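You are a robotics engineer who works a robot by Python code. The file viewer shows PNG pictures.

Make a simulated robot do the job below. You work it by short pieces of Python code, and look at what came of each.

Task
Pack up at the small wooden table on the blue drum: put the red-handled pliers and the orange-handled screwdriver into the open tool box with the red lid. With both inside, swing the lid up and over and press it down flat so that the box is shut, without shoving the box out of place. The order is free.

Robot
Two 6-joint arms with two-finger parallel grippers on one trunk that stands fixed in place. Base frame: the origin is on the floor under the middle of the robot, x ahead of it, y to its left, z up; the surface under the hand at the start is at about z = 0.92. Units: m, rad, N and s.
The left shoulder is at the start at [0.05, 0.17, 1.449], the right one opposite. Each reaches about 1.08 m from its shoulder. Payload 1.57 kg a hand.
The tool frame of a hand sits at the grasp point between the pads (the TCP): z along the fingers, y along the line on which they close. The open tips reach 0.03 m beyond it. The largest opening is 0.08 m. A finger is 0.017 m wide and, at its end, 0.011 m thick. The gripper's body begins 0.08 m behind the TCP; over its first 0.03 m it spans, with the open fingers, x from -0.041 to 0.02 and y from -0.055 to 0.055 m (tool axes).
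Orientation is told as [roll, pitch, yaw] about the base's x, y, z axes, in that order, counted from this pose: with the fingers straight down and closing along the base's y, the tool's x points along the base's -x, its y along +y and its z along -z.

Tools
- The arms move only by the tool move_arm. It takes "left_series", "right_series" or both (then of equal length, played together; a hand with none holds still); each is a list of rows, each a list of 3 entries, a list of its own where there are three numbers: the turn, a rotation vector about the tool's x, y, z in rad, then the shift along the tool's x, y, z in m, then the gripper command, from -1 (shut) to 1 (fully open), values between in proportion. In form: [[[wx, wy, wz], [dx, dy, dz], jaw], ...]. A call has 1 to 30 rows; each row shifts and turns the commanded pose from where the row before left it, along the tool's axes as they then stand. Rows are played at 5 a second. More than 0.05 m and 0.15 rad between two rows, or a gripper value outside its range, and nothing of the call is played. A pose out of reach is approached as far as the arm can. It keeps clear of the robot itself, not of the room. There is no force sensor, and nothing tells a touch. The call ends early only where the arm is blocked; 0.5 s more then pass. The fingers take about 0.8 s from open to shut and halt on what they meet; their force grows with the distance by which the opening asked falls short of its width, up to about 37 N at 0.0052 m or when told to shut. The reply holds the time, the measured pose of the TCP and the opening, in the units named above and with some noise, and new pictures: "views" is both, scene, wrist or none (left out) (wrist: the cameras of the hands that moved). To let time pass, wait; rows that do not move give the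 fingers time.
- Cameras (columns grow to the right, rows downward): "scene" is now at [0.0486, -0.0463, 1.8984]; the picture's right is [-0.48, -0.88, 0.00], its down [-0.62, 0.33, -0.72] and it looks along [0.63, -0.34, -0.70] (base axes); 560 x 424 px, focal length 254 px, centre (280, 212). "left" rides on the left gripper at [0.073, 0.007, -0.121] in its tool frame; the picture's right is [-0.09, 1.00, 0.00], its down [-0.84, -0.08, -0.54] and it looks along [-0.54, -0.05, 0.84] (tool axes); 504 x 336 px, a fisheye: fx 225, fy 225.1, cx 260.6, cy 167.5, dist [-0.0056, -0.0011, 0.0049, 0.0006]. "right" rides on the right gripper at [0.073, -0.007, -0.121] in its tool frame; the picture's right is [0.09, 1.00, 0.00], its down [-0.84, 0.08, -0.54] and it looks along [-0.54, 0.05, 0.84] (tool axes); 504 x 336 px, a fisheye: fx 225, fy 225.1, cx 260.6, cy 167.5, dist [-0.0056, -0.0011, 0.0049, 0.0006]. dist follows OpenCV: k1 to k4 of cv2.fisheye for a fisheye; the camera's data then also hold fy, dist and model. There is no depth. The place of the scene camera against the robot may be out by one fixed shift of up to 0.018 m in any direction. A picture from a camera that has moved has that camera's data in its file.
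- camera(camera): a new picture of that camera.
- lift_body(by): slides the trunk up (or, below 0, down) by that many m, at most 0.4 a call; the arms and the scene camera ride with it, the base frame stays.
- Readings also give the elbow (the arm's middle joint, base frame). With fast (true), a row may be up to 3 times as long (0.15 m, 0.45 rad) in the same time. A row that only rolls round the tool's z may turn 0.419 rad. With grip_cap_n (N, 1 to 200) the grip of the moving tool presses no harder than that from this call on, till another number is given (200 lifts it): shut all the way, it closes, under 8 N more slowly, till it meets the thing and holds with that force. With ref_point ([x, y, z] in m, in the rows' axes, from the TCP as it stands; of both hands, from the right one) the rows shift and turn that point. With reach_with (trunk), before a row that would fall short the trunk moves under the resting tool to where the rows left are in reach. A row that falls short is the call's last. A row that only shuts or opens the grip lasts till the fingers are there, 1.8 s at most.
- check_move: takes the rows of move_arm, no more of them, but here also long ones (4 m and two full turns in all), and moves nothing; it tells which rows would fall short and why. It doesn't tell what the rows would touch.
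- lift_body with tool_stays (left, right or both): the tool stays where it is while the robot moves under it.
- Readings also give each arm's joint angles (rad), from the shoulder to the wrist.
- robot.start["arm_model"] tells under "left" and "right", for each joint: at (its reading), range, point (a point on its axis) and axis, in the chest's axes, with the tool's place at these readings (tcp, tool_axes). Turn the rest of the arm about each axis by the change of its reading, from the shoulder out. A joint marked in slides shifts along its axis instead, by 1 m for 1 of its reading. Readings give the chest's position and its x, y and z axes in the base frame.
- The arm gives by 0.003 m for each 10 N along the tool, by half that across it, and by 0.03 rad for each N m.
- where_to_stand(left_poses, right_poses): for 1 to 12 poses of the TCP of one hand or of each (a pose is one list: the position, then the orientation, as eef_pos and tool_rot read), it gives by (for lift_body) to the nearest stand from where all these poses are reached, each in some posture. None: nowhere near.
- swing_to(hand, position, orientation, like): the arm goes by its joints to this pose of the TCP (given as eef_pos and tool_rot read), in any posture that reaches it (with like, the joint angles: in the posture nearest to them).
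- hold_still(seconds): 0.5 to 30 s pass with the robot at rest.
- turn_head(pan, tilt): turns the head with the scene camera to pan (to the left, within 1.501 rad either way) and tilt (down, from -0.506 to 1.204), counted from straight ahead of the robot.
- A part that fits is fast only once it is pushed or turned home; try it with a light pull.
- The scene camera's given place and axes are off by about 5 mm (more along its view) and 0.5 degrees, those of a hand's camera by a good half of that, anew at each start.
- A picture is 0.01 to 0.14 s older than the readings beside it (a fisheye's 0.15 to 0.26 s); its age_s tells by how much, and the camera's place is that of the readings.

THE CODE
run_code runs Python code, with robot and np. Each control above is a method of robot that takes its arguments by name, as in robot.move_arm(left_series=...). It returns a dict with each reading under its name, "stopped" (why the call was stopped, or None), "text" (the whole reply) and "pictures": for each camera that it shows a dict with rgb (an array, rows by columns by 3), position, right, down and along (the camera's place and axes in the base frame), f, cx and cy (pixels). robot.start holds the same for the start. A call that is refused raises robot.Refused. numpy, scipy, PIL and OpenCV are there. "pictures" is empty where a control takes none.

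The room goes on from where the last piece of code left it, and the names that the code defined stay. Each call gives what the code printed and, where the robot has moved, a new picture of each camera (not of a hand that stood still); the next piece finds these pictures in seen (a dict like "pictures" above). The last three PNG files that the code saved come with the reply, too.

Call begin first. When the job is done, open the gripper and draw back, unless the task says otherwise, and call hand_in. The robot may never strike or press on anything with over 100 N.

Request:
begin()

```text
The code runs in /workdir/runs/start0.
t: 0.0
left_eef_pos: [0.7931, 0.1703, 1.227]
left_tool_rot: [0.0, 0.004, 0.001]
left_grip_width: 0.0799
left_joint angles: [0.0, 0.0, 0.154, 0.188, 0.0, -1.571, 0.0]
left_elbow: [0.6911, 0.1694, 1.4473]
right_eef_pos: [0.6516, -0.1701, 1.2275]
right_tool_rot: [0.001, 0.001, -0.001]
right_grip_width: 0.0803
right_joint angles: [0.0, 0.0, 0.098, 0.103, 0.0, -1.571, 0.0]
right_elbow: [0.552, -0.1699, 1.4511]
trunk travel left (down, up): [-0.954, 0.016]
chest position: [0.0012, 0.0011, 1.4482]
chest axes: [[1.0, 0.0, -0.0016], [0.0, 1.0, 0.0], [0.0016, 0.0, 1.0]]
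head pan, tilt: [-0.496, 0.773]
at 0 s; pictures: scene, right, left
```

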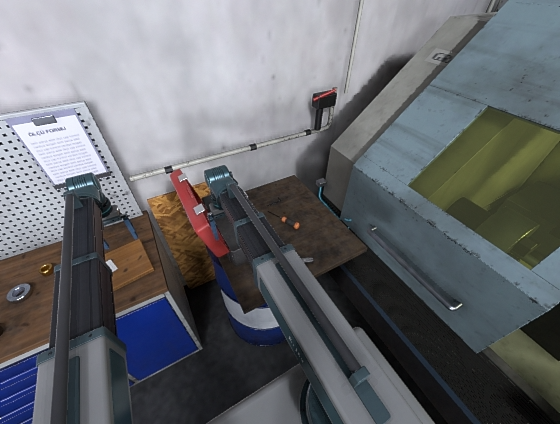

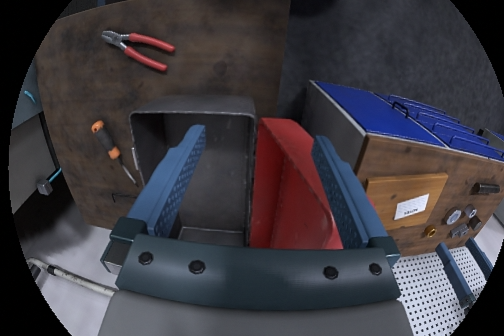

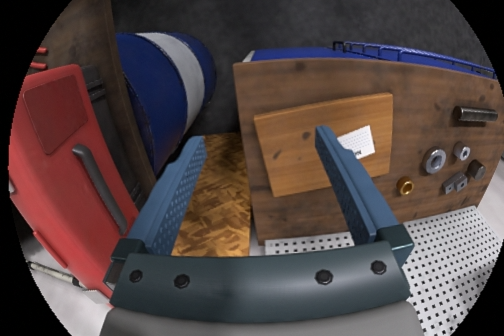

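```python
import pprint
from PIL import Image
s=robot.start
for k,v in s.items():
    if k not in('pictures',): print(k, v)
for k,p in s['pictures'].items():
    print(k,{a:b for a,b in p.items() if a!='rgb'})
def save(p,name,sc=2,crop=None):
    im=Image.fromarray(p['rgb'] if isinstance(p,dict) else p)
    if crop: im=im.crop(crop)
    im=im.resize((int(im.width*sc),int(im.height*sc)),Image.LANCZOS); im.save(name)
save(s['pictures']['right'],'r.png',2.5)
save(s['pictures']['left'],'l.png',2.5)
save(s['pictures']['scene'],'s.png',4,(130,130,400,360))
```

```text
stopped None
text t: 0.0
left_eef_pos: [0.7931, 0.1703, 1.227]
left_tool_rot: [0.0, 0.004, 0.001]
left_grip_width: 0.0799
left_joint angles: [0.0, 0.0, 0.154, 0.188, 0.0, -1.571, 0.0]
left_elbow: [0.6911, 0.1694, 1.4473]
right_eef_pos: [0.6516, -0.1701, 1.2275]
right_tool_rot: [0.001, 0.001, -0.001]
right_grip_width: 0.0803
right_joint angles: [0.0, 0.0, 0.098, 0.103, 0.0, -1.571, 0.0]
right_elbow: [0.552, -0.1699, 1.4511]
trunk travel left (down, up): [-0.954, 0.016]
chest position: [0.0012, 0.0011, 1.4482]
chest axes: [[1.0, 0.0, -0.0016], [0.0, 1.0, 0.0], [0.0016, 0.0, 1.0]]
head pan, tilt: [-0.496, 0.773]
t 0.0
left_eef_pos [0.7931, 0.1703, 1.227]
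left_tool_rot [0.0, 0.004, 0.001]
left_grip_width 0.0799
left_joint angles [0.0, 0.0, 0.154, 0.188, 0.0, -1.571, 0.0]
left_elbow [0.6911, 0.1694, 1.4473]
right_eef_pos [0.6516, -0.1701, 1.2275]
right_tool_rot [0.001, 0.001, -0.001]
right_grip_width 0.0803
right_joint angles [0.0, 0.0, 0.098, 0.103, 0.0, -1.571, 0.0]
right_elbow [0.552, -0.1699, 1.4511]
trunk travel left (down, up) [-0.954, 0.016]
chest position [0.0012, 0.0011, 1.4482]
chest axes [[1.0, 0.0, -0.0016], [0.0, 1.0, 0.0], [0.0016, 0.0, 1.0]]
head pan, tilt [-0.496, 0.773]
arm_model {'left': {'at': [0.0, 0.00017, 0.15341, 0.18832, 0.0, -1.57027, 0.0], 'range': [[-1.8675, 1.8675], [0.0, 0.0], [0.0, 0.24435], [0.0, 0.24435], [-2.86234, 2.86234], [-2.00713, 2.00713], [-3.00197, 3.00197]], 'point': [[0.0479, 0.17, -0.1092], [0.0477, 0.17, 0.0008], [0.4811, 0.17, 0.0015], [0.6894, 0.17, 0.0018], [0.6894, 0.17, 0.0018], [0.7894, 0.17, 0.002], [0.7896, 0.17, -0.063]], 'axis': [[-0.0016, 0.0, 1.0], [0.0, 0.0, 0.0], [1.0, 0.0, 0.0016], [1.0, 0.0, 0.0016], [-1.0, 0.0, -0.0016], [0.0, -1.0, 0.0], [-0.0021, 0.0, 1.0]], 'slides': [False, False, True, True, False, False, False], 'tcp': [0.7899, 0.17, -0.218], 'tool_axes': [[-1.0, 0.0001, -0.0021], [0.0, 1.0, 0.0], [0.0021, 0.0, -1.0]]}, 'right': {'at': [0.0, 0.00017, 0.09756, 0.10228, -0.00017, -1.57027, 0.0], 'range': [[-1.8675, 1.8675], [0.0, 0.0], [0.0, 0.24435], [0.0, 0.24435], [-2.86234, 2.86234], [-2.00713, 2.00713], [-3.00197, 3.00197]], 'point': [[0.0479, -0.17, -0.1092], [0.0477, -0.17, 0.0008], [0.4253, -0.17, 0.0014], [0.5475, -0.17, 0.0016], [0.5475, -0.17, 0.0016], [0.6475, -0.17, 0.0017], [0.6476, -0.17, -0.0633]], 'axis': [[0.0016, 0.0, -1.0], [0.0, 0.0, 0.0], [1.0, 0.0, 0.0016], [1.0, 0.0, 0.0016], [1.0, 0.0, 0.0016], [0.0, -1.0, 0.0001], [0.0021, -0.0001,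 -1.0]], 'slides': [False, False, True, True, False, False, False], 'tcp': [0.648, -0.17, -0.2183], 'tool_axes': [[-1.0, 0.0001, -0.0021], [0.0001, 1.0, -0.0001], [0.0021, -0.0001, -1.0]]}}
scene {'position': array([ 0.0486, -0.0463,  1.8984]), 'right': array([-4.752e-01, -8.799e-01,  7.000e-04]), 'down': array([-0.6153,  0.3317, -0.7151]), 'along': array([ 0.6289, -0.3403, -0.6991]), 'f': 254.0, 'cx': 280.0, 'cy': 212.0, 'age_s': 0.02}
right {'position': array([ 0.5779, -0.1766,  1.3502]), 'right': array([-9.390e-02,  9.956e-01,  2.000e-04]), 'down': array([0.837 , 0.0789, 0.5416]), 'along': array([ 0.5392,  0.051 , -0.8406]), 'f': 225.0, 'cx': 260.6, 'cy': 167.5, 'fy': 225.1, 'dist': array([-0.0056, -0.0011,  0.0049,  0.0006]), 'model': 'fisheye', 'age_s': 0.186}
left {'position': array([0.721 , 0.1767, 1.3485]), 'right': array([9.150e-02, 9.958e-01, 9.000e-04]), 'down': array([ 0.8368, -0.0775,  0.542 ]), 'along': array([ 0.5398, -0.0488, -0.8403]), 'f': 225.0, 'cx': 260.6, 'cy': 167.5, 'fy': 225.1, 'dist': array([-0.0056, -0.0011,  0.0049,  0.0006]), 'model': 'fisheye', 'age_s': 0.189}
at 0 s; pictures: r.png, l.png, s.png
```

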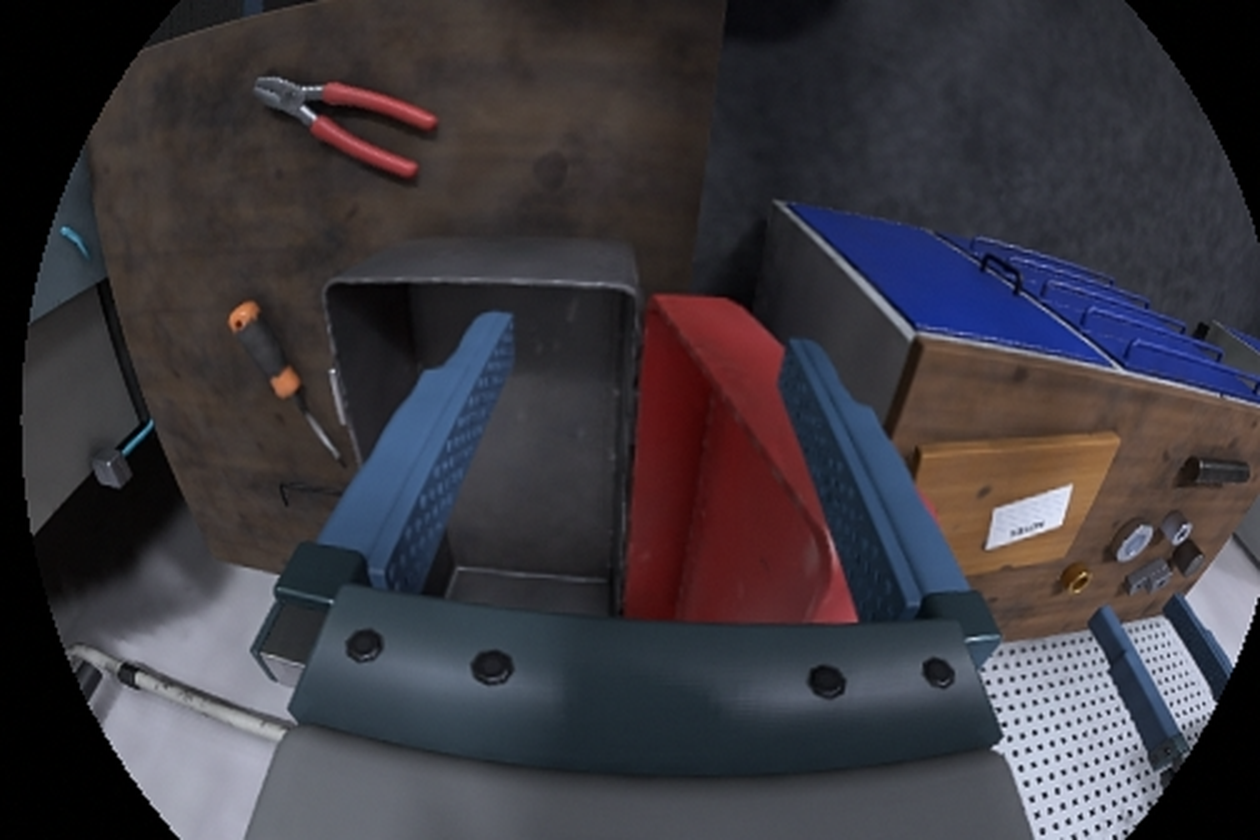

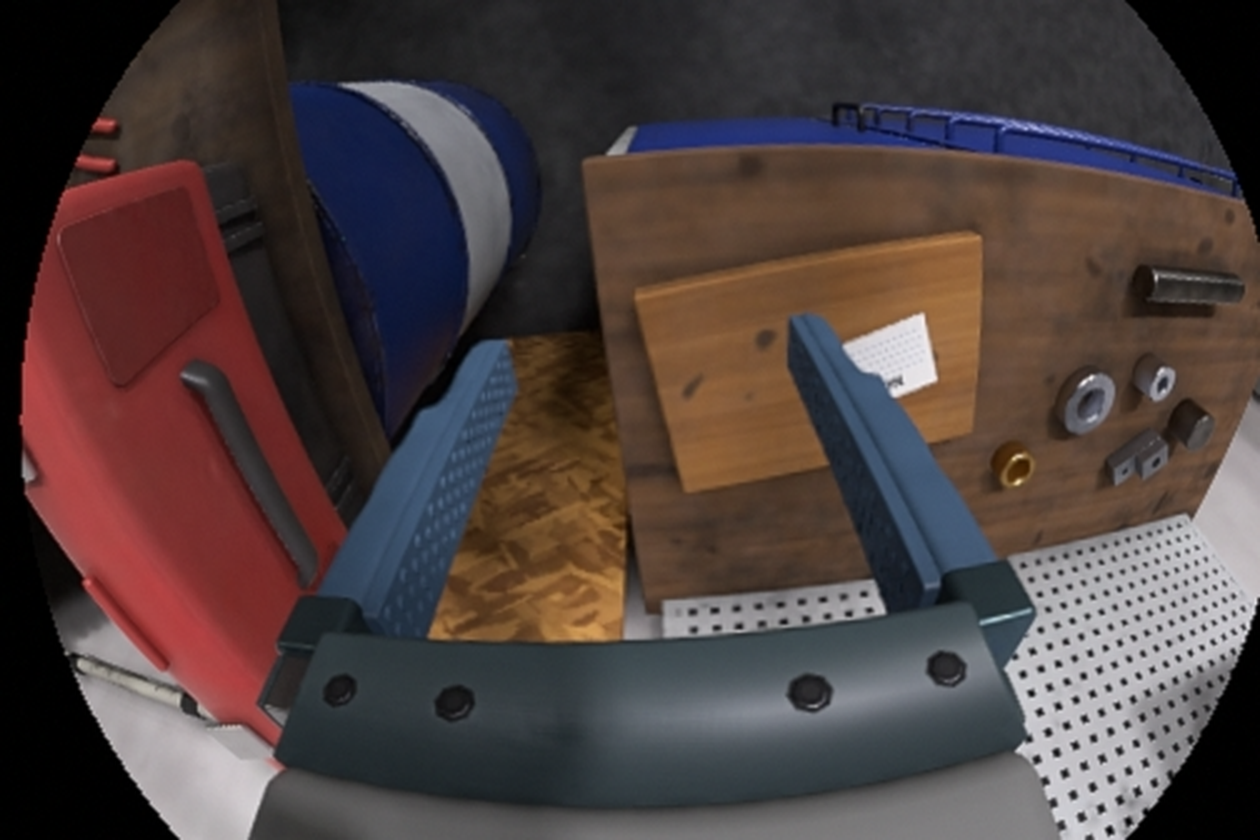

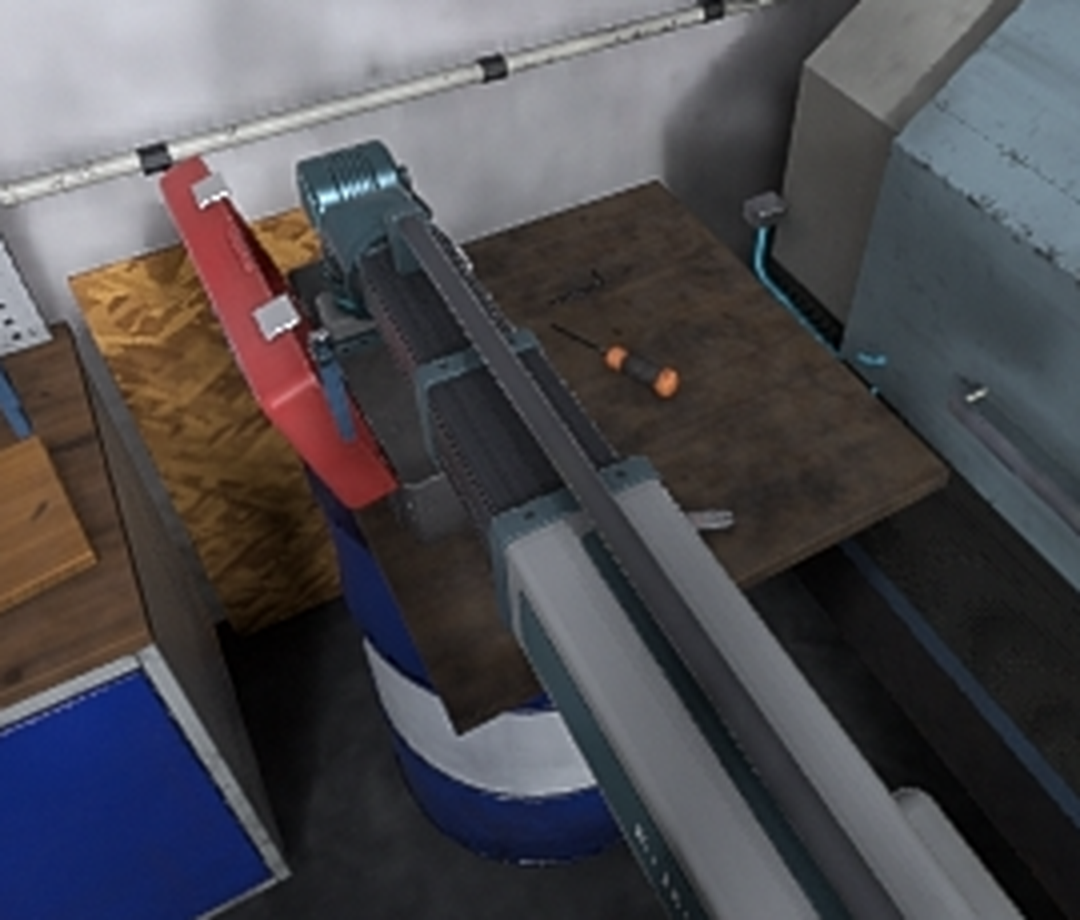

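```python
import cv2
from scipy.spatial.transform import Rotation as Rot
def ray(p,u,v):
    if p.get('model')=='fisheye':
        x=(u-p['cx'])/p['f']; y=(v-p['cy'])/p['fy']; rd=np.hypot(x,y); th=rd
        k=p['dist']
        for i in range(10):
            th=rd/(1+k[0]*th**2+k[1]*th**4+k[2]*th**6+k[3]*th**8)
        d=np.array([x/max(rd,1e-9)*np.sin(th),y/max(rd,1e-9)*np.sin(th),np.cos(th)])
    else:
        d=np.array([(u-p['cx'])/p['f'],(v-p['cy'])/p['f'],1.]); d/=np.linalg.norm(d)
    w=d[0]*p['right']+d[1]*p['down']+d[2]*p['along']
    return w/np.linalg.norm(w)
def proj(p,X):
    X=np.asarray(X,float); d=X-p['position']
    x,y,z=d@p['right'],d@p['down'],d@p['along']
    if p.get('model')=='fisheye':
        r=np.hypot(x,y); th=np.arctan2(r,z); k=p['dist']
        rd=th*(1+k[0]*th**2+k[1]*th**4+k[2]*th**6+k[3]*th**8)
        return np.stack([p['cx']+p['f']*rd*x/np.maximum(r,1e-9),p['cy']+p['fy']*rd*y/np.maximum(r,1e-9)],-1)
    return np.stack([p['cx']+p['f']*x/z,p['cy']+p['f']*y/z],-1)
def onz(p,u,v,z):
    d=ray(p,u,v); return p['position']+d*(z-p['position'][2])/d[2]
def tri(obs):
    A=np.zeros((3,3));b=np.zeros(3)
    for p,u,v in obs:
        d=ray(p,u,v);M=np.eye(3)-np.outer(d,d);A+=M;b+=M@p['position']
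    X=np.linalg.solve(A,b)
    return X.round(4),[ (proj(p,X)-[u,v]).round(1).tolist() for p,u,v in obs]
def up(x,sc,o=0): return (x+0.5)/sc-0.5+o
R0=s['pictures']['right'];L0=s['pictures']['left'];S0=s['pictures']['scene']
def r25(p,x,y): return (p,up(x,2.5),up(y,2.5))
def s4(x,y): return (S0,up(x,4,130),up(y,4,130))
print('sd butt',tri([r25(R0,243,312),s4(668,382)]))
print('sd neck',tri([r25(R0,286,384),s4(616,358)]))
print('plier tip',tri([r25(R0,256,88),s4(733,518)]))
for n,(x,y) in dict(pl_tip=(256,88),pl_h1=(437,124),pl_h2=(416,173),sd_butt=(240,305),sd_tip=(344,464),boxbot1=(410,240),boxbot2=(630,245)).items():
    print(n,onz(*r25(R0,x,y),0.925).round(3))
print(robot.check_move(right_series=[[[0,0,0],[0,0,0.02],1],[[0,0,0],[0,0,0.03],1],[[0,0,0],[0,0,0.05],1],[[0,0,0],[0,0,0.1],1]])['text'])
print(robot.check_move(right_series=[[[0,0,0],[0,-0.2,0.0],1],[[0,0,0],[0.1,0,0.0],1]])['text'])
```

```text
sd butt (array([ 0.7442, -0.5135,  0.9841]), [[-2.0, 2.6], [-0.2, 1.4]])
sd neck (array([ 0.8111, -0.4792,  0.9845]), [[-1.2, 2.0], [-0.0, 1.1]])
plier tip (array([ 0.5574, -0.4859,  0.961 ]), [[-1.3, 0.8], [-0.3, 0.6]])
pl_tip [ 0.554 -0.511  0.925]
pl_h1 [ 0.602 -0.338  0.925]
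pl_h2 [ 0.641 -0.356  0.925]
sd_butt [ 0.757 -0.561  0.925]
sd_tip [ 0.938 -0.473  0.925]
boxbot1 [ 0.696 -0.363  0.925]
boxbot2 [ 0.693 -0.183  0.925]
right hand would fall short: row 1, 2, 3, 4 (row 1: the arm can't take that pose from this posture; short by 0.02 m and 0.0 rad; the last pose is in reach with the trunk moved by -0.2 m; with reach_with the robot looks for a place from which the rows are in reach)
every row is in reach
at 0 s; pictures: scene
```

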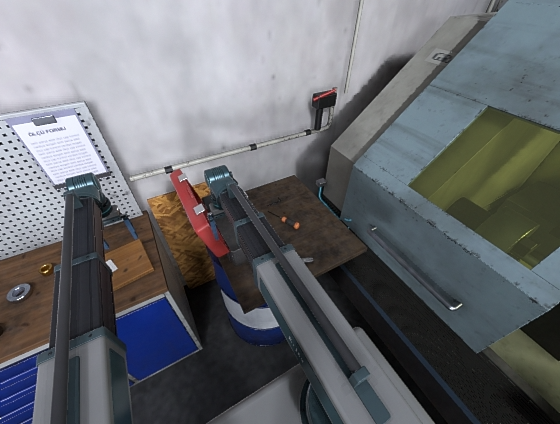

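```python
RD=np.diag([-1.,1,-1])
def Rm(rpy): return Rot.from_euler('xyz',rpy).as_matrix()@RD
def rpy_of(R): return Rot.from_matrix(R@RD).as_euler('xyz')
last=s
jaw={'left':1,'right':1}
def keep(r):
    global last
    if 'right_eef_pos' in r: last=r
    if r.get('stopped'): print('STOPPED',r['stopped'])
    return r
def pose(h): return np.array(last[h+'_eef_pos']),Rm(last[h+'_tool_rot'])
def rows_to(p0,R0,p1,R1,j,step=0.03,astep=0.12):
    rv=Rot.from_matrix(R0.T@R1).as_rotvec()
    n=int(max(1,np.ceil(np.linalg.norm(p1-p0)/step),np.ceil(np.linalg.norm(rv)/astep)))
    rows=[];R=R0.copy()
    for i in range(n):
        rows.append([(rv/n).tolist(),(R.T@(p1-p0)/n).tolist(),j])
        R=R@Rot.from_rotvec(rv/n).as_matrix()
    return rows
def st():
    for h in('left','right'):
        print(h,last[h+'_eef_pos'],last[h+'_tool_rot'],last[h+'_grip_width'],last[h+'_joint angles'])
    print('t',last['t'],'chest',last['chest position'],last['trunk travel left (down, up)'])
def go(h,xy=None,rpy=None,j=None,step=0.03,astep=0.12,views='none',check=False,**kw):
    p0,R0=pose(h)
    p1=p0.copy()
    if xy is not None: p1[:len(xy)]=xy
    R1=R0 if rpy is None else Rm(rpy)
    if j is None: j=jaw[h]
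    rows=rows_to(p0,R0,p1,R1,j,step,astep)
    if check:
        print(robot.check_move(**{h+'_series':rows[:30]})['text']);return
    jaw[h]=j
    while rows:
        r=keep(robot.move_arm(**{h+'_series':rows[:30]},views=views if len(rows)<=30 else 'none',**kw)); rows=rows[30:]
        if r.get('stopped'): break
    return r
def snap(c):
    return robot.camera(camera=c)['pictures'][c]
r=go('right',[0.65,-0.30]);print(r['text'])
R1=snap('right')
r=go('right',[0.65,-0.45]);st()
R2=snap('right')
r=go('right',[0.78,-0.45]);st()
R3=snap('right')
save(R1,'a.png',2.5);save(R2,'b.png',2.5);save(R3,'c.png',2.5)
```

```text
t: 2.1
left_eef_pos: [0.7932, 0.1698, 1.2271]
left_tool_rot: [0.0, 0.004, 0.001]
left_grip_width: 0.0799
left_joint angles: [0.0, 0.0, 0.154, 0.188, 0.0, -1.571, 0.0]
left_elbow: [0.6911, 0.1694, 1.4473]
right_eef_pos: [0.6488, -0.3019, 1.2273]
right_tool_rot: [0.001, 0.001, -0.001]
right_grip_width: 0.0803
right_joint angles: [0.216, 0.0, 0.103, 0.108, 0.0, -1.571, -0.216]
right_elbow: [0.5505, -0.2786, 1.4487]
right joints allow a turn about the tool's z of: [3.142, -2.793]
trunk travel left (down, up): [-0.954, 0.016]
chest position: [0.0012, 0.0008, 1.4482]
chest axes: [[1.0, -0.0001, -0.0016], [0.0001, 1.0, 0.0002], [0.0016, -0.0002, 1.0]]
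head pan, tilt: [-0.496, 0.773]
left [0.7932, 0.1698, 1.2271] [0.0, 0.004, 0.001] 0.0799 [0.0, 0.0, 0.154, 0.188, 0.0, -1.571, 0.0]
right [0.6515, -0.4278, 1.227] [0.002, 0.001, -0.001] 0.0803 [0.407, 0.0, 0.124, 0.129, 0.002, -1.573, -0.407]
t 3.5 chest [0.0012, 0.0007, 1.4482] [-0.954, 0.016]
left [0.7938, 0.1696, 1.2274] [0.0, 0.004, 0.001] 0.0799 [0.0, 0.0, 0.154, 0.188, 0.0, -1.571, 0.0]
right [0.7777, -0.451, 1.2266] [0.001, 0.001, -0.001] 0.0803 [0.368, 0.0, 0.187, 0.192, 0.0, -1.571, -0.368]
t 5.1 chest [0.0023, -0.0001, 1.4488] [-0.954, 0.016]
at 5 s; pictures: scene, right, a.png, b.png, c.png
```

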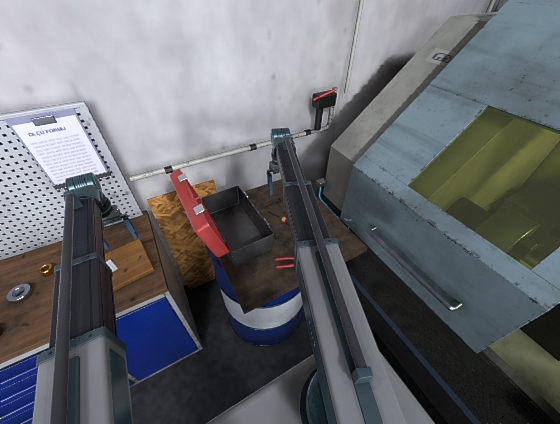

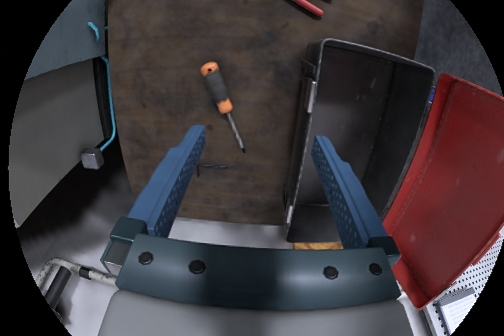

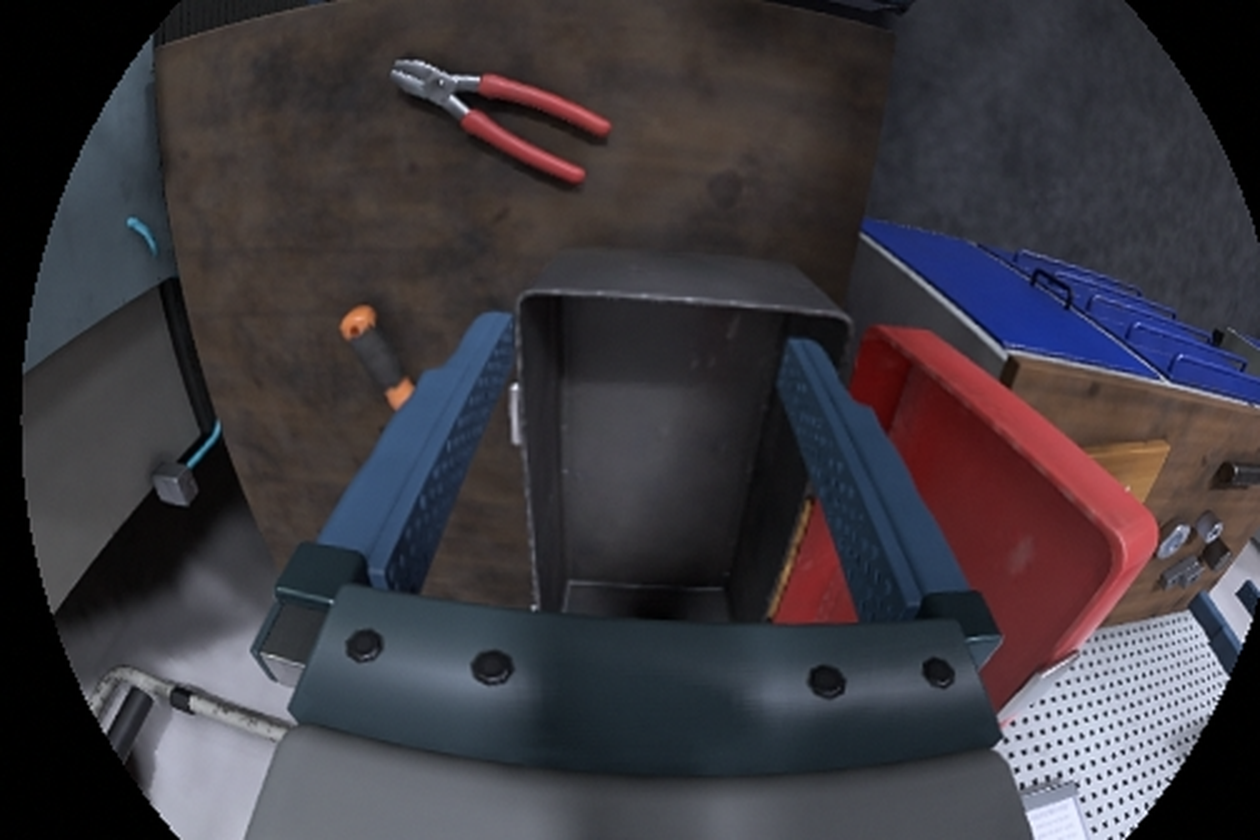

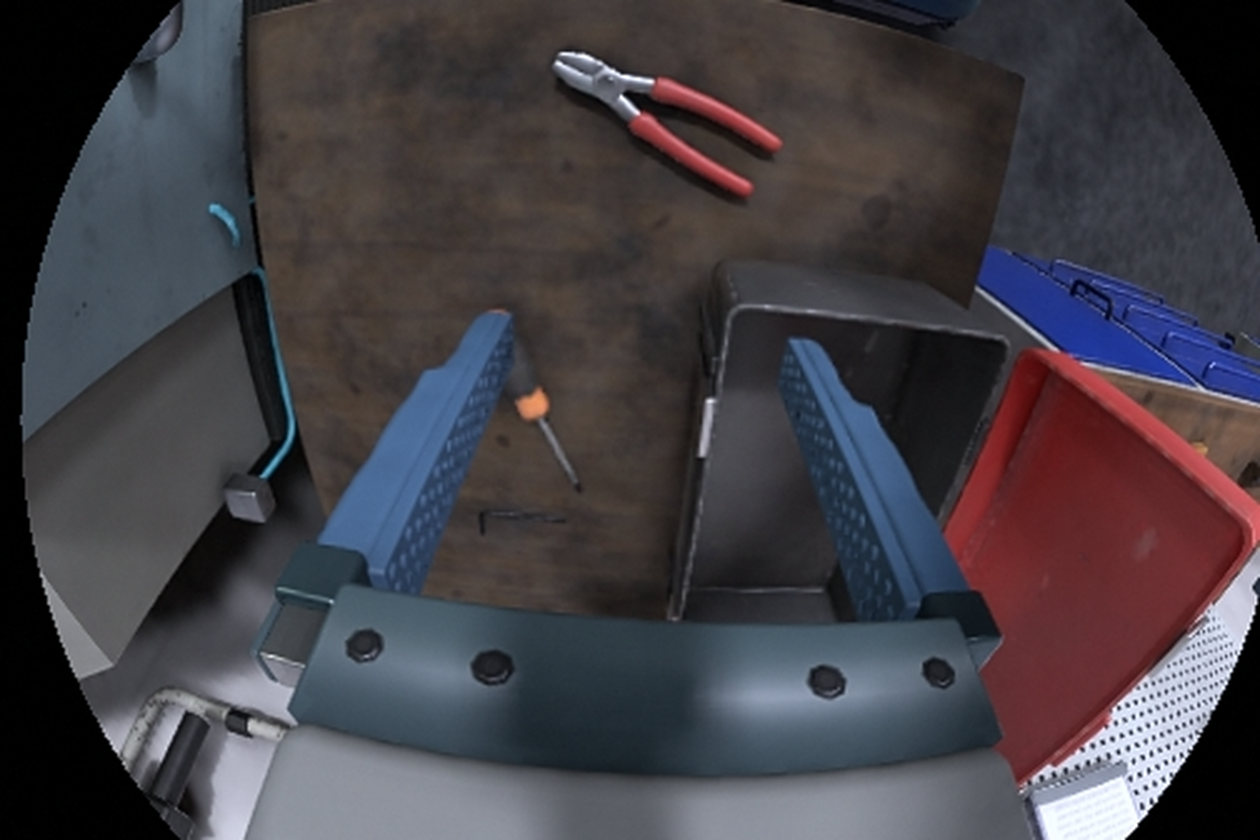

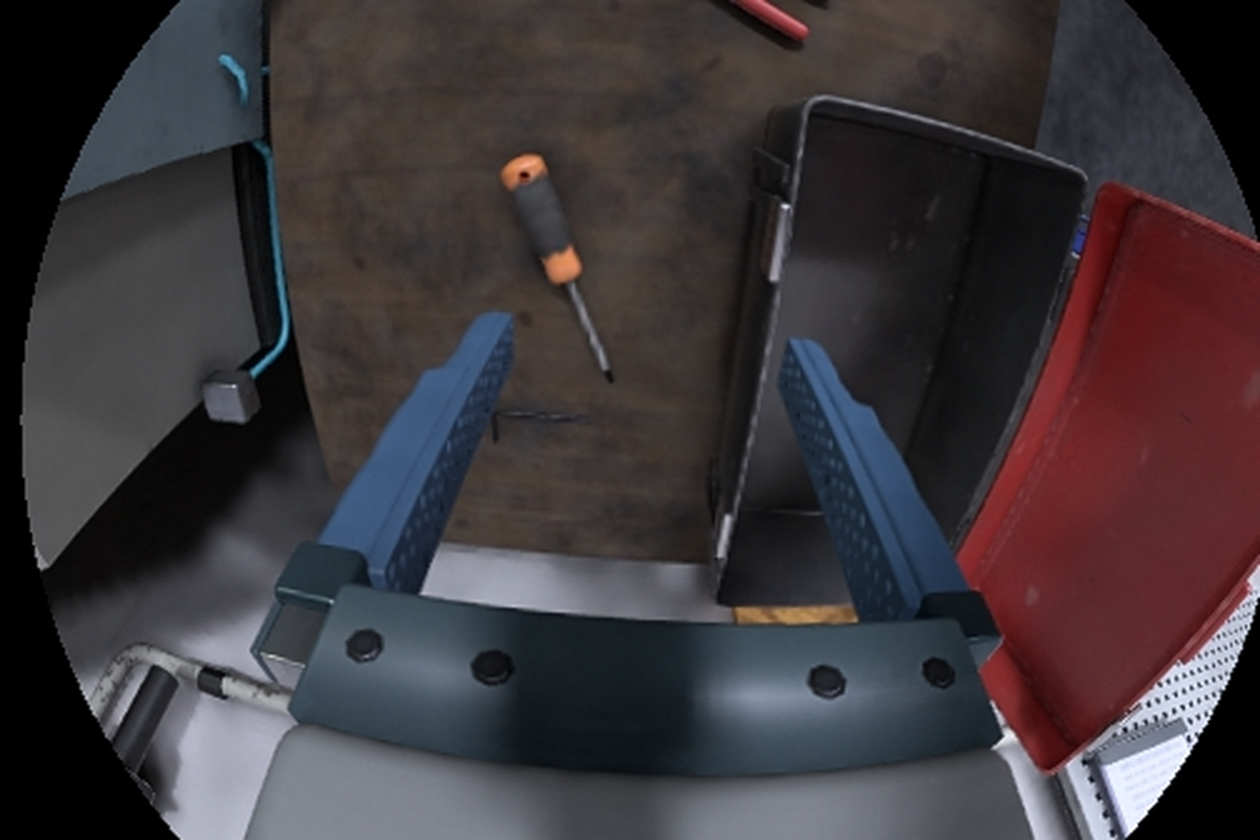

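```python
for p in (R0,R1,R2,R3): print(p['position'],p['age_s'])
print('plier pivot',tri([r25(R0,293,97),r25(R1,442,84),r25(R2,609,79)]))
print('plier tip',tri([r25(R0,256,88),r25(R1,393,70),r25(R2,555,62)]))
print('plier h1',tri([r25(R0,431,122),r25(R1,604,128),r25(R2,775,144)]))
print('plier h2',tri([r25(R0,410,170),r25(R1,578,175),r25(R2,746,189),r25(R3,801,33)]))
print('sd hole',tri([r25(R0,241,322),r25(R1,357,326),r25(R3,524,176)]))
print('sd neck',tri([r25(R0,286,384),r25(R2,533,404),r25(R3,563,266)]))
print('sd tip',tri([r25(R0,344,464),r25(R2,579,490),r25(R3,611,380)]))
print('hex corner',tri([r25(R0,282,484),r25(R2,483,514),r25(R3,496,413)]))
print('knot',tri([r25(R0,550,170),r25(R1,725,187),r25(R2,876,209),r25(R3,932,66)]))
print('box rim near right',tri([r25(R0,329,287),r25(R1,523,295),r25(R2,736,309),r25(R3,813,101)]))
print('box rim near left',tri([r25(R0,635,290),r25(R1,848,319),r25(R2,1004,340),r25(R3,1083,175)]))
print('lid near hinge corner',tri([r25(R0,653,297),r25(R1,868,328),r25(R2,1024,352),r25(R3,1105,186)]))
S1=seen['scene']
save(S1,'s.png',6,(150,150,330,330))
```

```text
[ 0.5779 -0.1766  1.3502] 0.186
[ 0.5755 -0.3089  1.3486] 0.195
[ 0.579  -0.4344  1.3501] 0.178
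[ 0.7046 -0.4579  1.349 ] 0.186
plier pivot (array([ 0.5677, -0.4645,  0.9322]), [[0.3, -0.3], [-0.8, 0.0], [0.4, 0.4]])
plier tip (array([ 0.5548, -0.5039,  0.9328]), [[0.2, -0.0], [-0.4, 0.5], [0.2, -0.5]])
plier h1 (array([ 0.6008, -0.3411,  0.9286]), [[-0.0, 0.5], [-0.0, 0.0], [0.1, -0.5]])
plier h2 (array([ 0.6379, -0.3579,  0.9308]), [[0.1, 0.4], [-0.2, 0.4], [0.3, -0.6], [-0.2, -0.2]])
sd hole (array([ 0.7634, -0.543 ,  0.9477]), [[0.2, -0.4], [-0.2, 0.7], [-0.1, -0.3]])
sd neck (array([ 0.8355, -0.5134,  0.9374]), [[-0.2, 0.1], [0.3, -0.6], [-0.0, 0.6]])
sd tip (array([ 0.9365, -0.4718,  0.9276]), [[-0.2, 0.3], [0.4, -0.6], [-0.3, 0.3]])
hex corner (array([ 0.9819, -0.5745,  0.925 ]), [[-0.3, 0.4], [0.2, -1.0], [0.2, 0.8]])
knot (array([ 0.6377, -0.2484,  0.9228]), [[-0.3, -0.2], [-0.1, 0.0], [0.6, -0.4], [-0.3, 0.5]])
box rim near right (array([ 0.6934, -0.3734,  1.0433]), [[-0.4, -0.4], [0.2, 0.6], [0.4, -0.6], [-0.3, 0.5]])
box rim near left (array([ 0.6893, -0.1771,  1.0396]), [[-0.7, 0.2], [0.2, -0.3], [0.8, -0.6], [-0.5, 0.8]])
lid near hinge corner (array([ 0.6897, -0.1666,  1.0518]), [[-0.8, 1.2], [0.8, 0.4], [0.6, -1.2], [-0.7, -0.0]])
at 5 s; pictures: s.png
```

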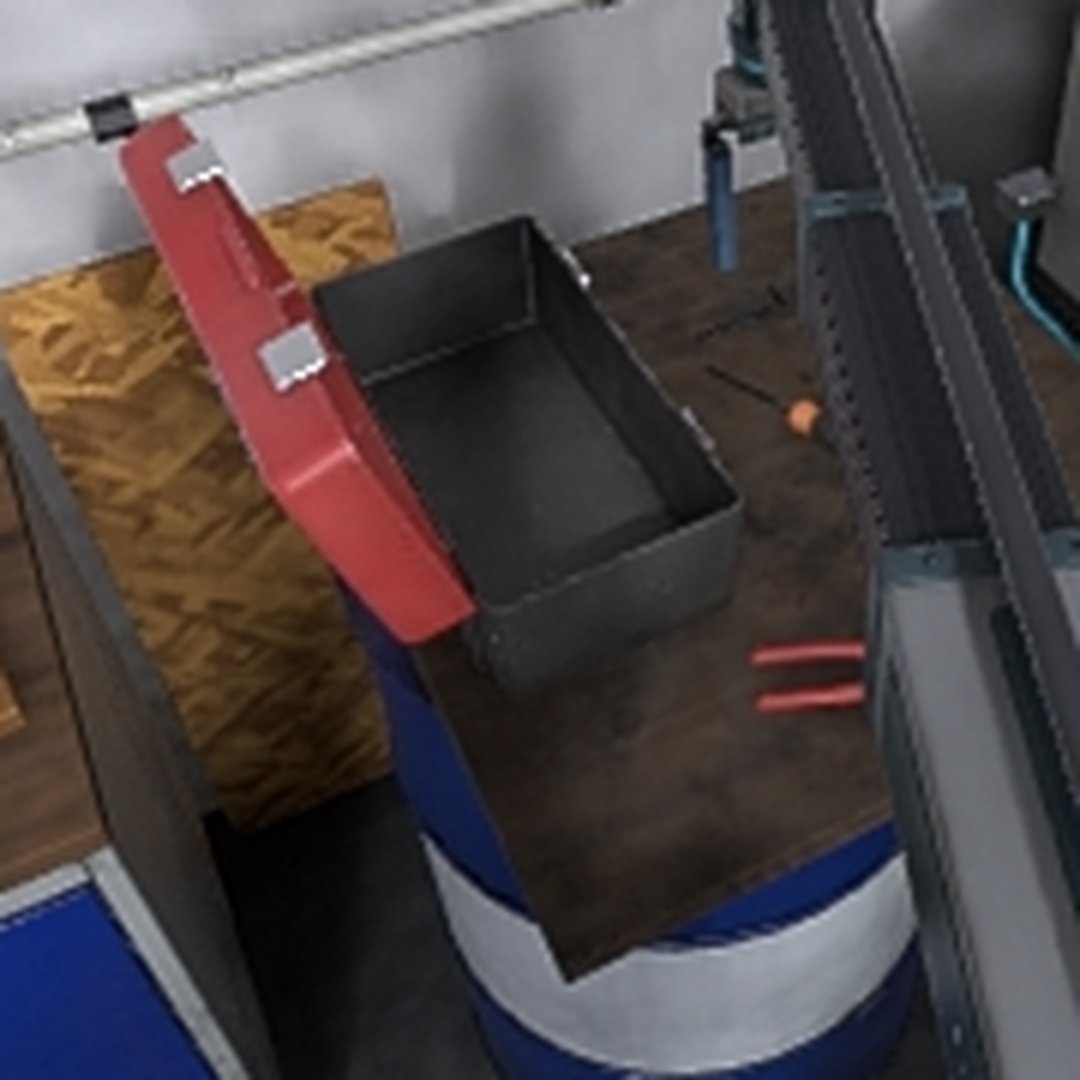

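```python
def keep(r):
    global last
    if 'right_eef_pos' in r: last=r
    if r.get('stopped'): print('STOPPED',r['stopped'])
    std=('t:','left_','right_','left joints allow','right joints allow','trunk travel','chest','head pan')
    for l in r['text'].split('\n'):
        if not l.startswith(std): print('>>',l)
    return r
print('bench corner',tri([r25(L0,585,158),r25(R0,915,335),r25(R1,1015,360)]))
go('left',[0.88,0.20],[0,0,-1.57]);keep(robot.hold_still(seconds=0.5));st()
L1=snap('left')
go('left',[0.72,0.20]);keep(robot.hold_still(seconds=0.5));st()
L2=snap('left')
go('left',[0.52,0.10],[0,0,-0.8]);keep(robot.hold_still(seconds=0.5));st()
L3=snap('left')
save(L1,'a.png',2.5);save(L2,'b.png',2.5);save(L3,'c.png',2.5)
```

```text
bench corner (array([0.7681, 0.1147, 0.8607]), [[-0.4, 0.4], [1.0, 1.5], [-0.5, -1.6]])
left [0.8822, 0.2005, 1.2275] [0.001, -0.002, -1.573] 0.0799 [0.038, 0.0, 0.199, 0.23, 0.002, -1.569, -1.611]
right [0.7781, -0.4513, 1.2263] [0.001, 0.001, -0.001] 0.0803 [0.37, 0.0, 0.187, 0.192, 0.0, -1.571, -0.37]
t 9.0 chest [0.0027, -0.0001, 1.4488] [-0.954, 0.016]
>> left hand out of reach, approached as far as the arm can: row 3 (row 3: the arm can't take that pose from this posture; short by 0.009 m and 0.0 rad)
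left [0.8111, 0.1995, 1.2265] [0.001, -0.002, -1.573] 0.0799 [0.04, 0.0, 0.164, 0.195, 0.002, -1.569, -1.613]
right [0.7784, -0.4522, 1.2278] [0.001, 0.001, -0.001] 0.0803 [0.37, 0.0, 0.187, 0.192, 0.0, -1.571, -0.368]
t 10.5 chest [0.0026, -0.0001, 1.4488] [-0.954, 0.016]
>> left hand out of reach, approached as far as the arm can: row 6 (row 6: the arm can't take that pose from this posture; short by 0.01 m and 0.017 rad)
left [0.6548, 0.1483, 1.2276] [0.002, 0.002, -1.177] 0.0799 [-0.037, 0.0, 0.086, 0.117, -0.003, -1.566, -1.14]
right [0.7784, -0.4524, 1.2279] [0.001, 0.001, -0.001] 0.0803 [0.368, 0.0, 0.187, 0.192, 0.0, -1.571, -0.368]
t 12.6 chest [0.0023, -0.0002, 1.4488] [-0.954, 0.016]
at 13 s; pictures: scene, left, a.png, b.png, c.png
```

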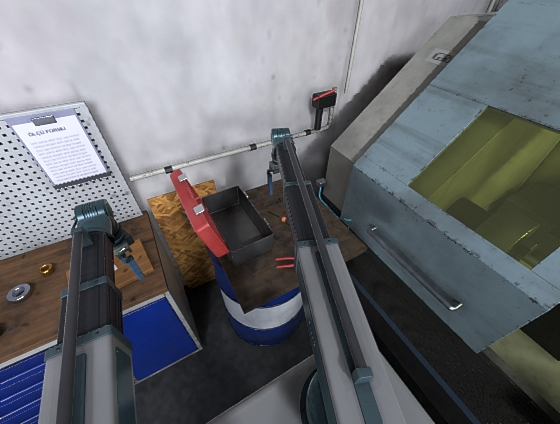

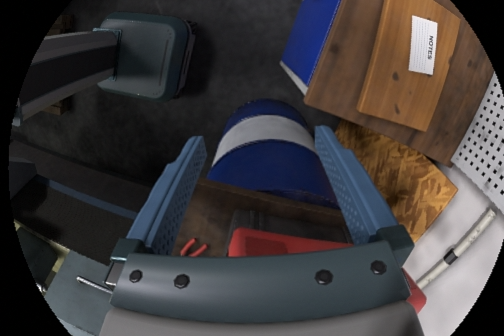

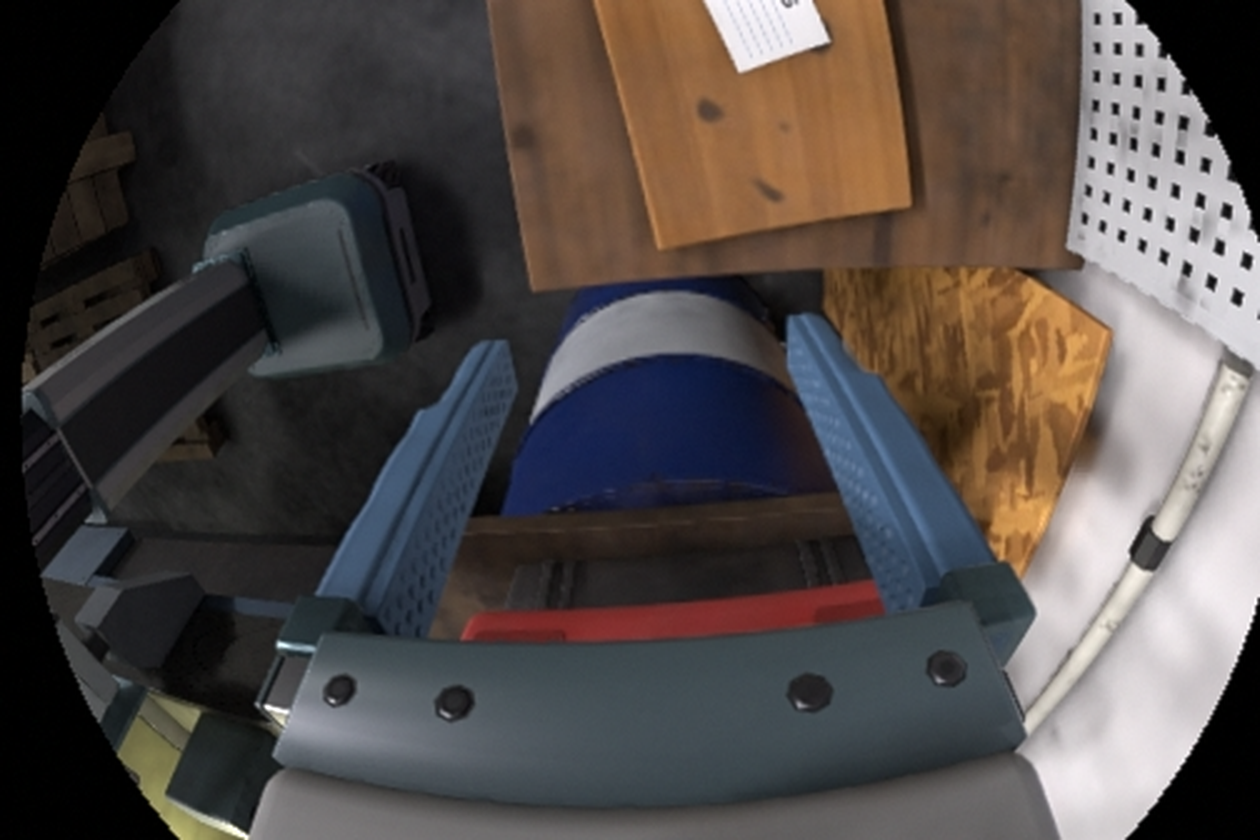

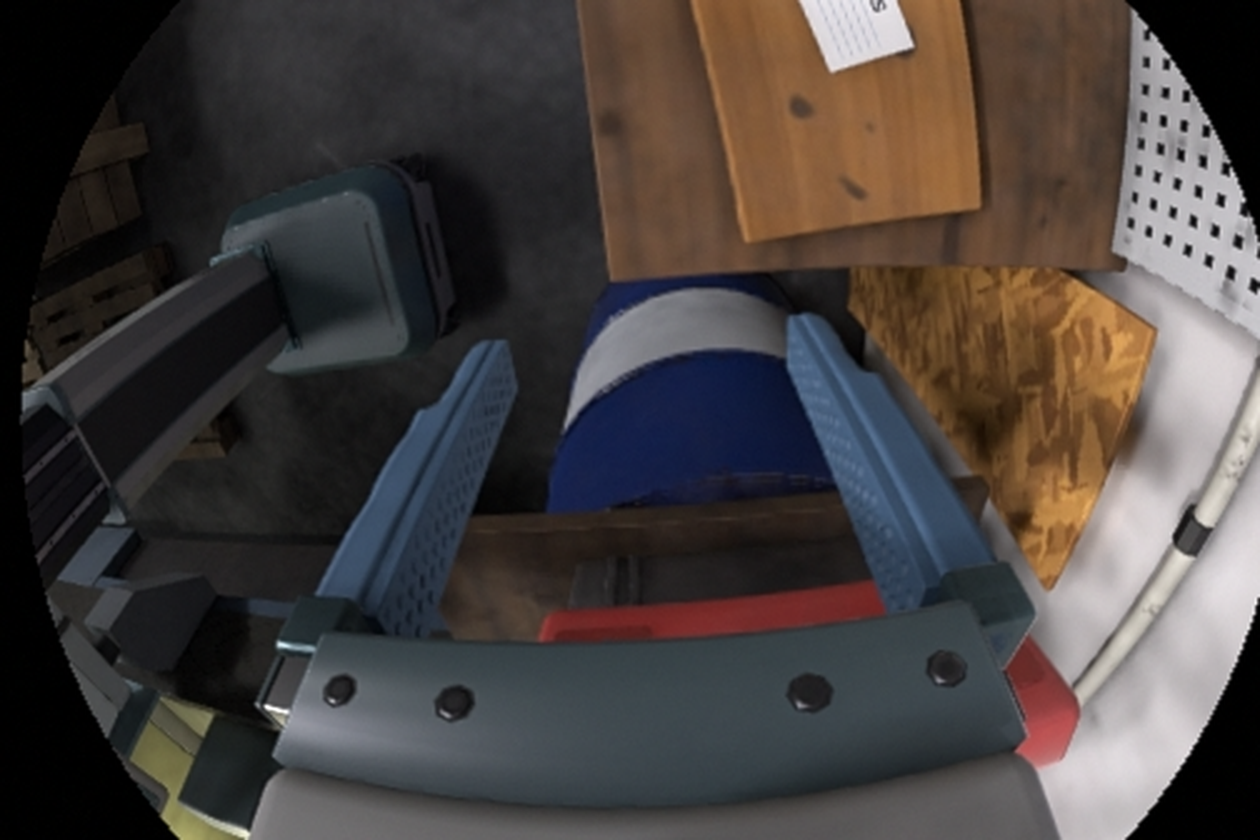

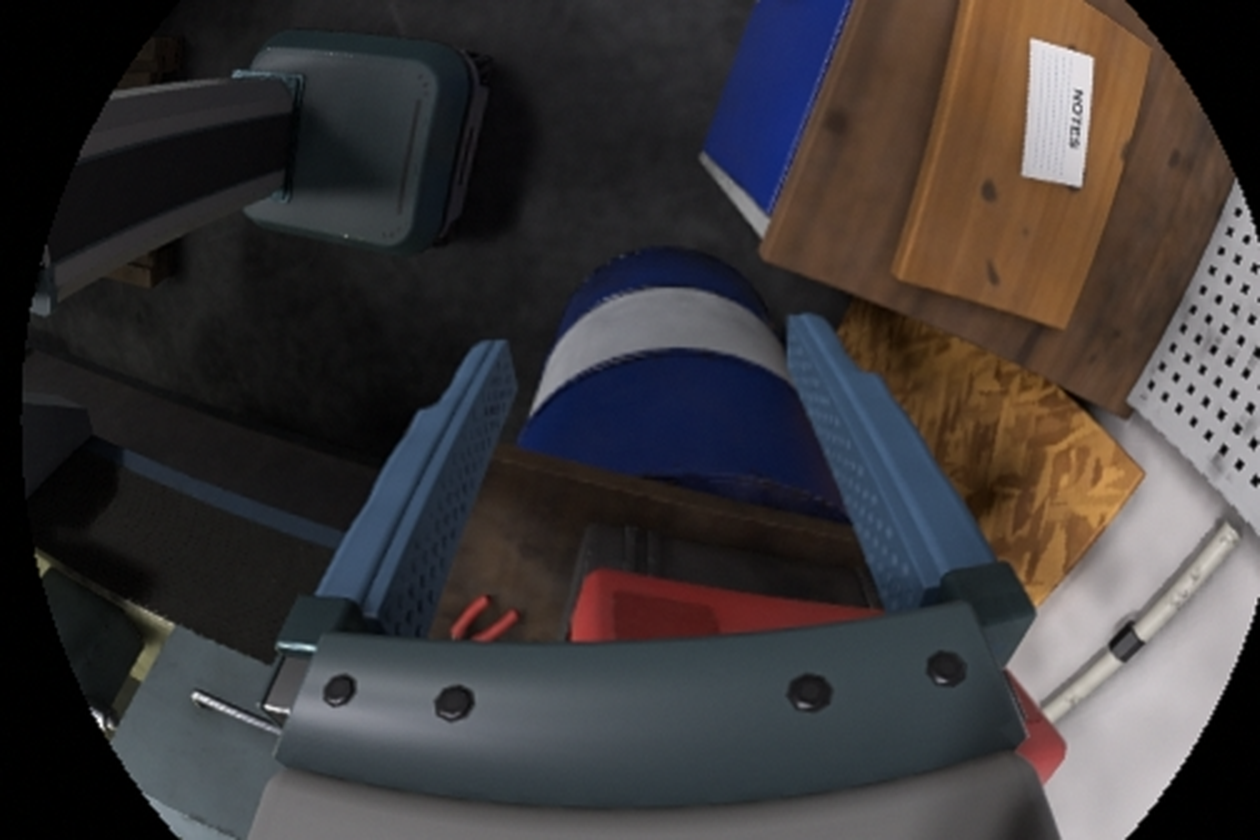

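```python
WL=0.22
def wrist(h):
    p,R=pose(h); return p-WL*R[:,2]
def rows_from(poses,j):
    rows=[]
    for (pa,Ra),(pb,Rb) in zip(poses[:-1],poses[1:]):
        rows.append([Rot.from_matrix(Ra.T@Rb).as_rotvec().tolist(),(Ra.T@(pb-pa)).tolist(),j])
    return rows
def go(h,xy=None,rpy=None,j=None,step=0.018,astep=0.08,check=False,R=None,wxy=None,tries=3,**kw):
    if j is None: j=jaw[h]
    p0,R0_=pose(h)
    R1_=R if R is not None else (R0_ if rpy is None else Rm(rpy))
    if wxy is None:
        wxy=wrist(h)[:2] if xy is None else np.array(xy[:2])-WL*R1_[:2,2]
    for t in range(tries):
        p0,R0_=pose(h); w0=wrist(h); w1=np.array([wxy[0],wxy[1],w0[2]])
        rv=Rot.from_matrix(R0_.T@R1_).as_rotvec()
        n=int(max(1,np.ceil(np.linalg.norm(w1-w0)/step),np.ceil(np.linalg.norm(rv)/astep)))
        poses=[]
        for i in range(n+1):
            Ri=R0_@Rot.from_rotvec(rv*i/n).as_matrix()
            poses.append((w0+(w1-w0)*i/n+WL*Ri[:,2],Ri))
        rows=rows_from(poses,j)
        if check:
            print(robot.check_move(**{h+'_series':rows[:30]})['text']);return
        jaw[h]=j
        r=keep(robot.move_arm(**{h+'_series':rows[:30]},**kw))
        if r.get('stopped') : break
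        if n<=30 and 'out of reach' not in r['text']: break
    return r
go('left',wxy=[0.70,0.28],rpy=[0,-0.7,-1.4]);keep(robot.hold_still(seconds=0.5));st()
L1=snap('left')
go('left',wxy=[0.90,0.28],rpy=[0,-0.7,-1.57]);keep(robot.hold_still(seconds=0.5));st()
L2=snap('left')
go('left',wxy=[0.55,0.2],rpy=[0,-0.6,-0.9]);keep(robot.hold_still(seconds=0.5));st()
L3=snap('left')
save(L1,'a.png',2.5);save(L2,'b.png',2.5);save(L3,'c.png',2.5)
```

```text
left [0.7257, 0.1418, 1.279] [-0.003, -0.7, -1.389] 0.0799 [0.171, 0.0, 0.113, 0.143, 0.702, -1.567, -1.564]
right [0.7783, -0.4522, 1.228] [0.001, 0.001, -0.001] 0.0803 [0.368, 0.0, 0.187, 0.192, 0.0, -1.571, -0.368]
t 16.2 chest [0.0024, 0.0001, 1.4488] [-0.954, 0.016]
left [0.8997, 0.1348, 1.2789] [0.005, -0.702, -1.574] 0.0799 [0.127, 0.0, 0.218, 0.237, 0.698, -1.651, -1.672]
right [0.7783, -0.4522, 1.2278] [0.001, 0.001, -0.001] 0.0803 [0.37, 0.0, 0.187, 0.192, 0.0, -1.571, -0.37]
t 19.6 chest [0.0028, 0.0001, 1.4488] [-0.954, 0.016]
left [0.6284, 0.1051, 1.2682] [0.002, -0.602, -0.908] 0.0799 [0.068, 0.0, 0.04, 0.059, 0.517, -1.244, -1.061]
right [0.7784, -0.4523, 1.2281] [0.001, 0.001, -0.001] 0.0803 [0.368, 0.0, 0.187, 0.192, 0.0, -1.571, -0.368]
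t 24.6 chest [0.0021, -0.0001, 1.4488] [-0.954, 0.016]
at 25 s; pictures: scene, left, a.png, b.png, c.png
```

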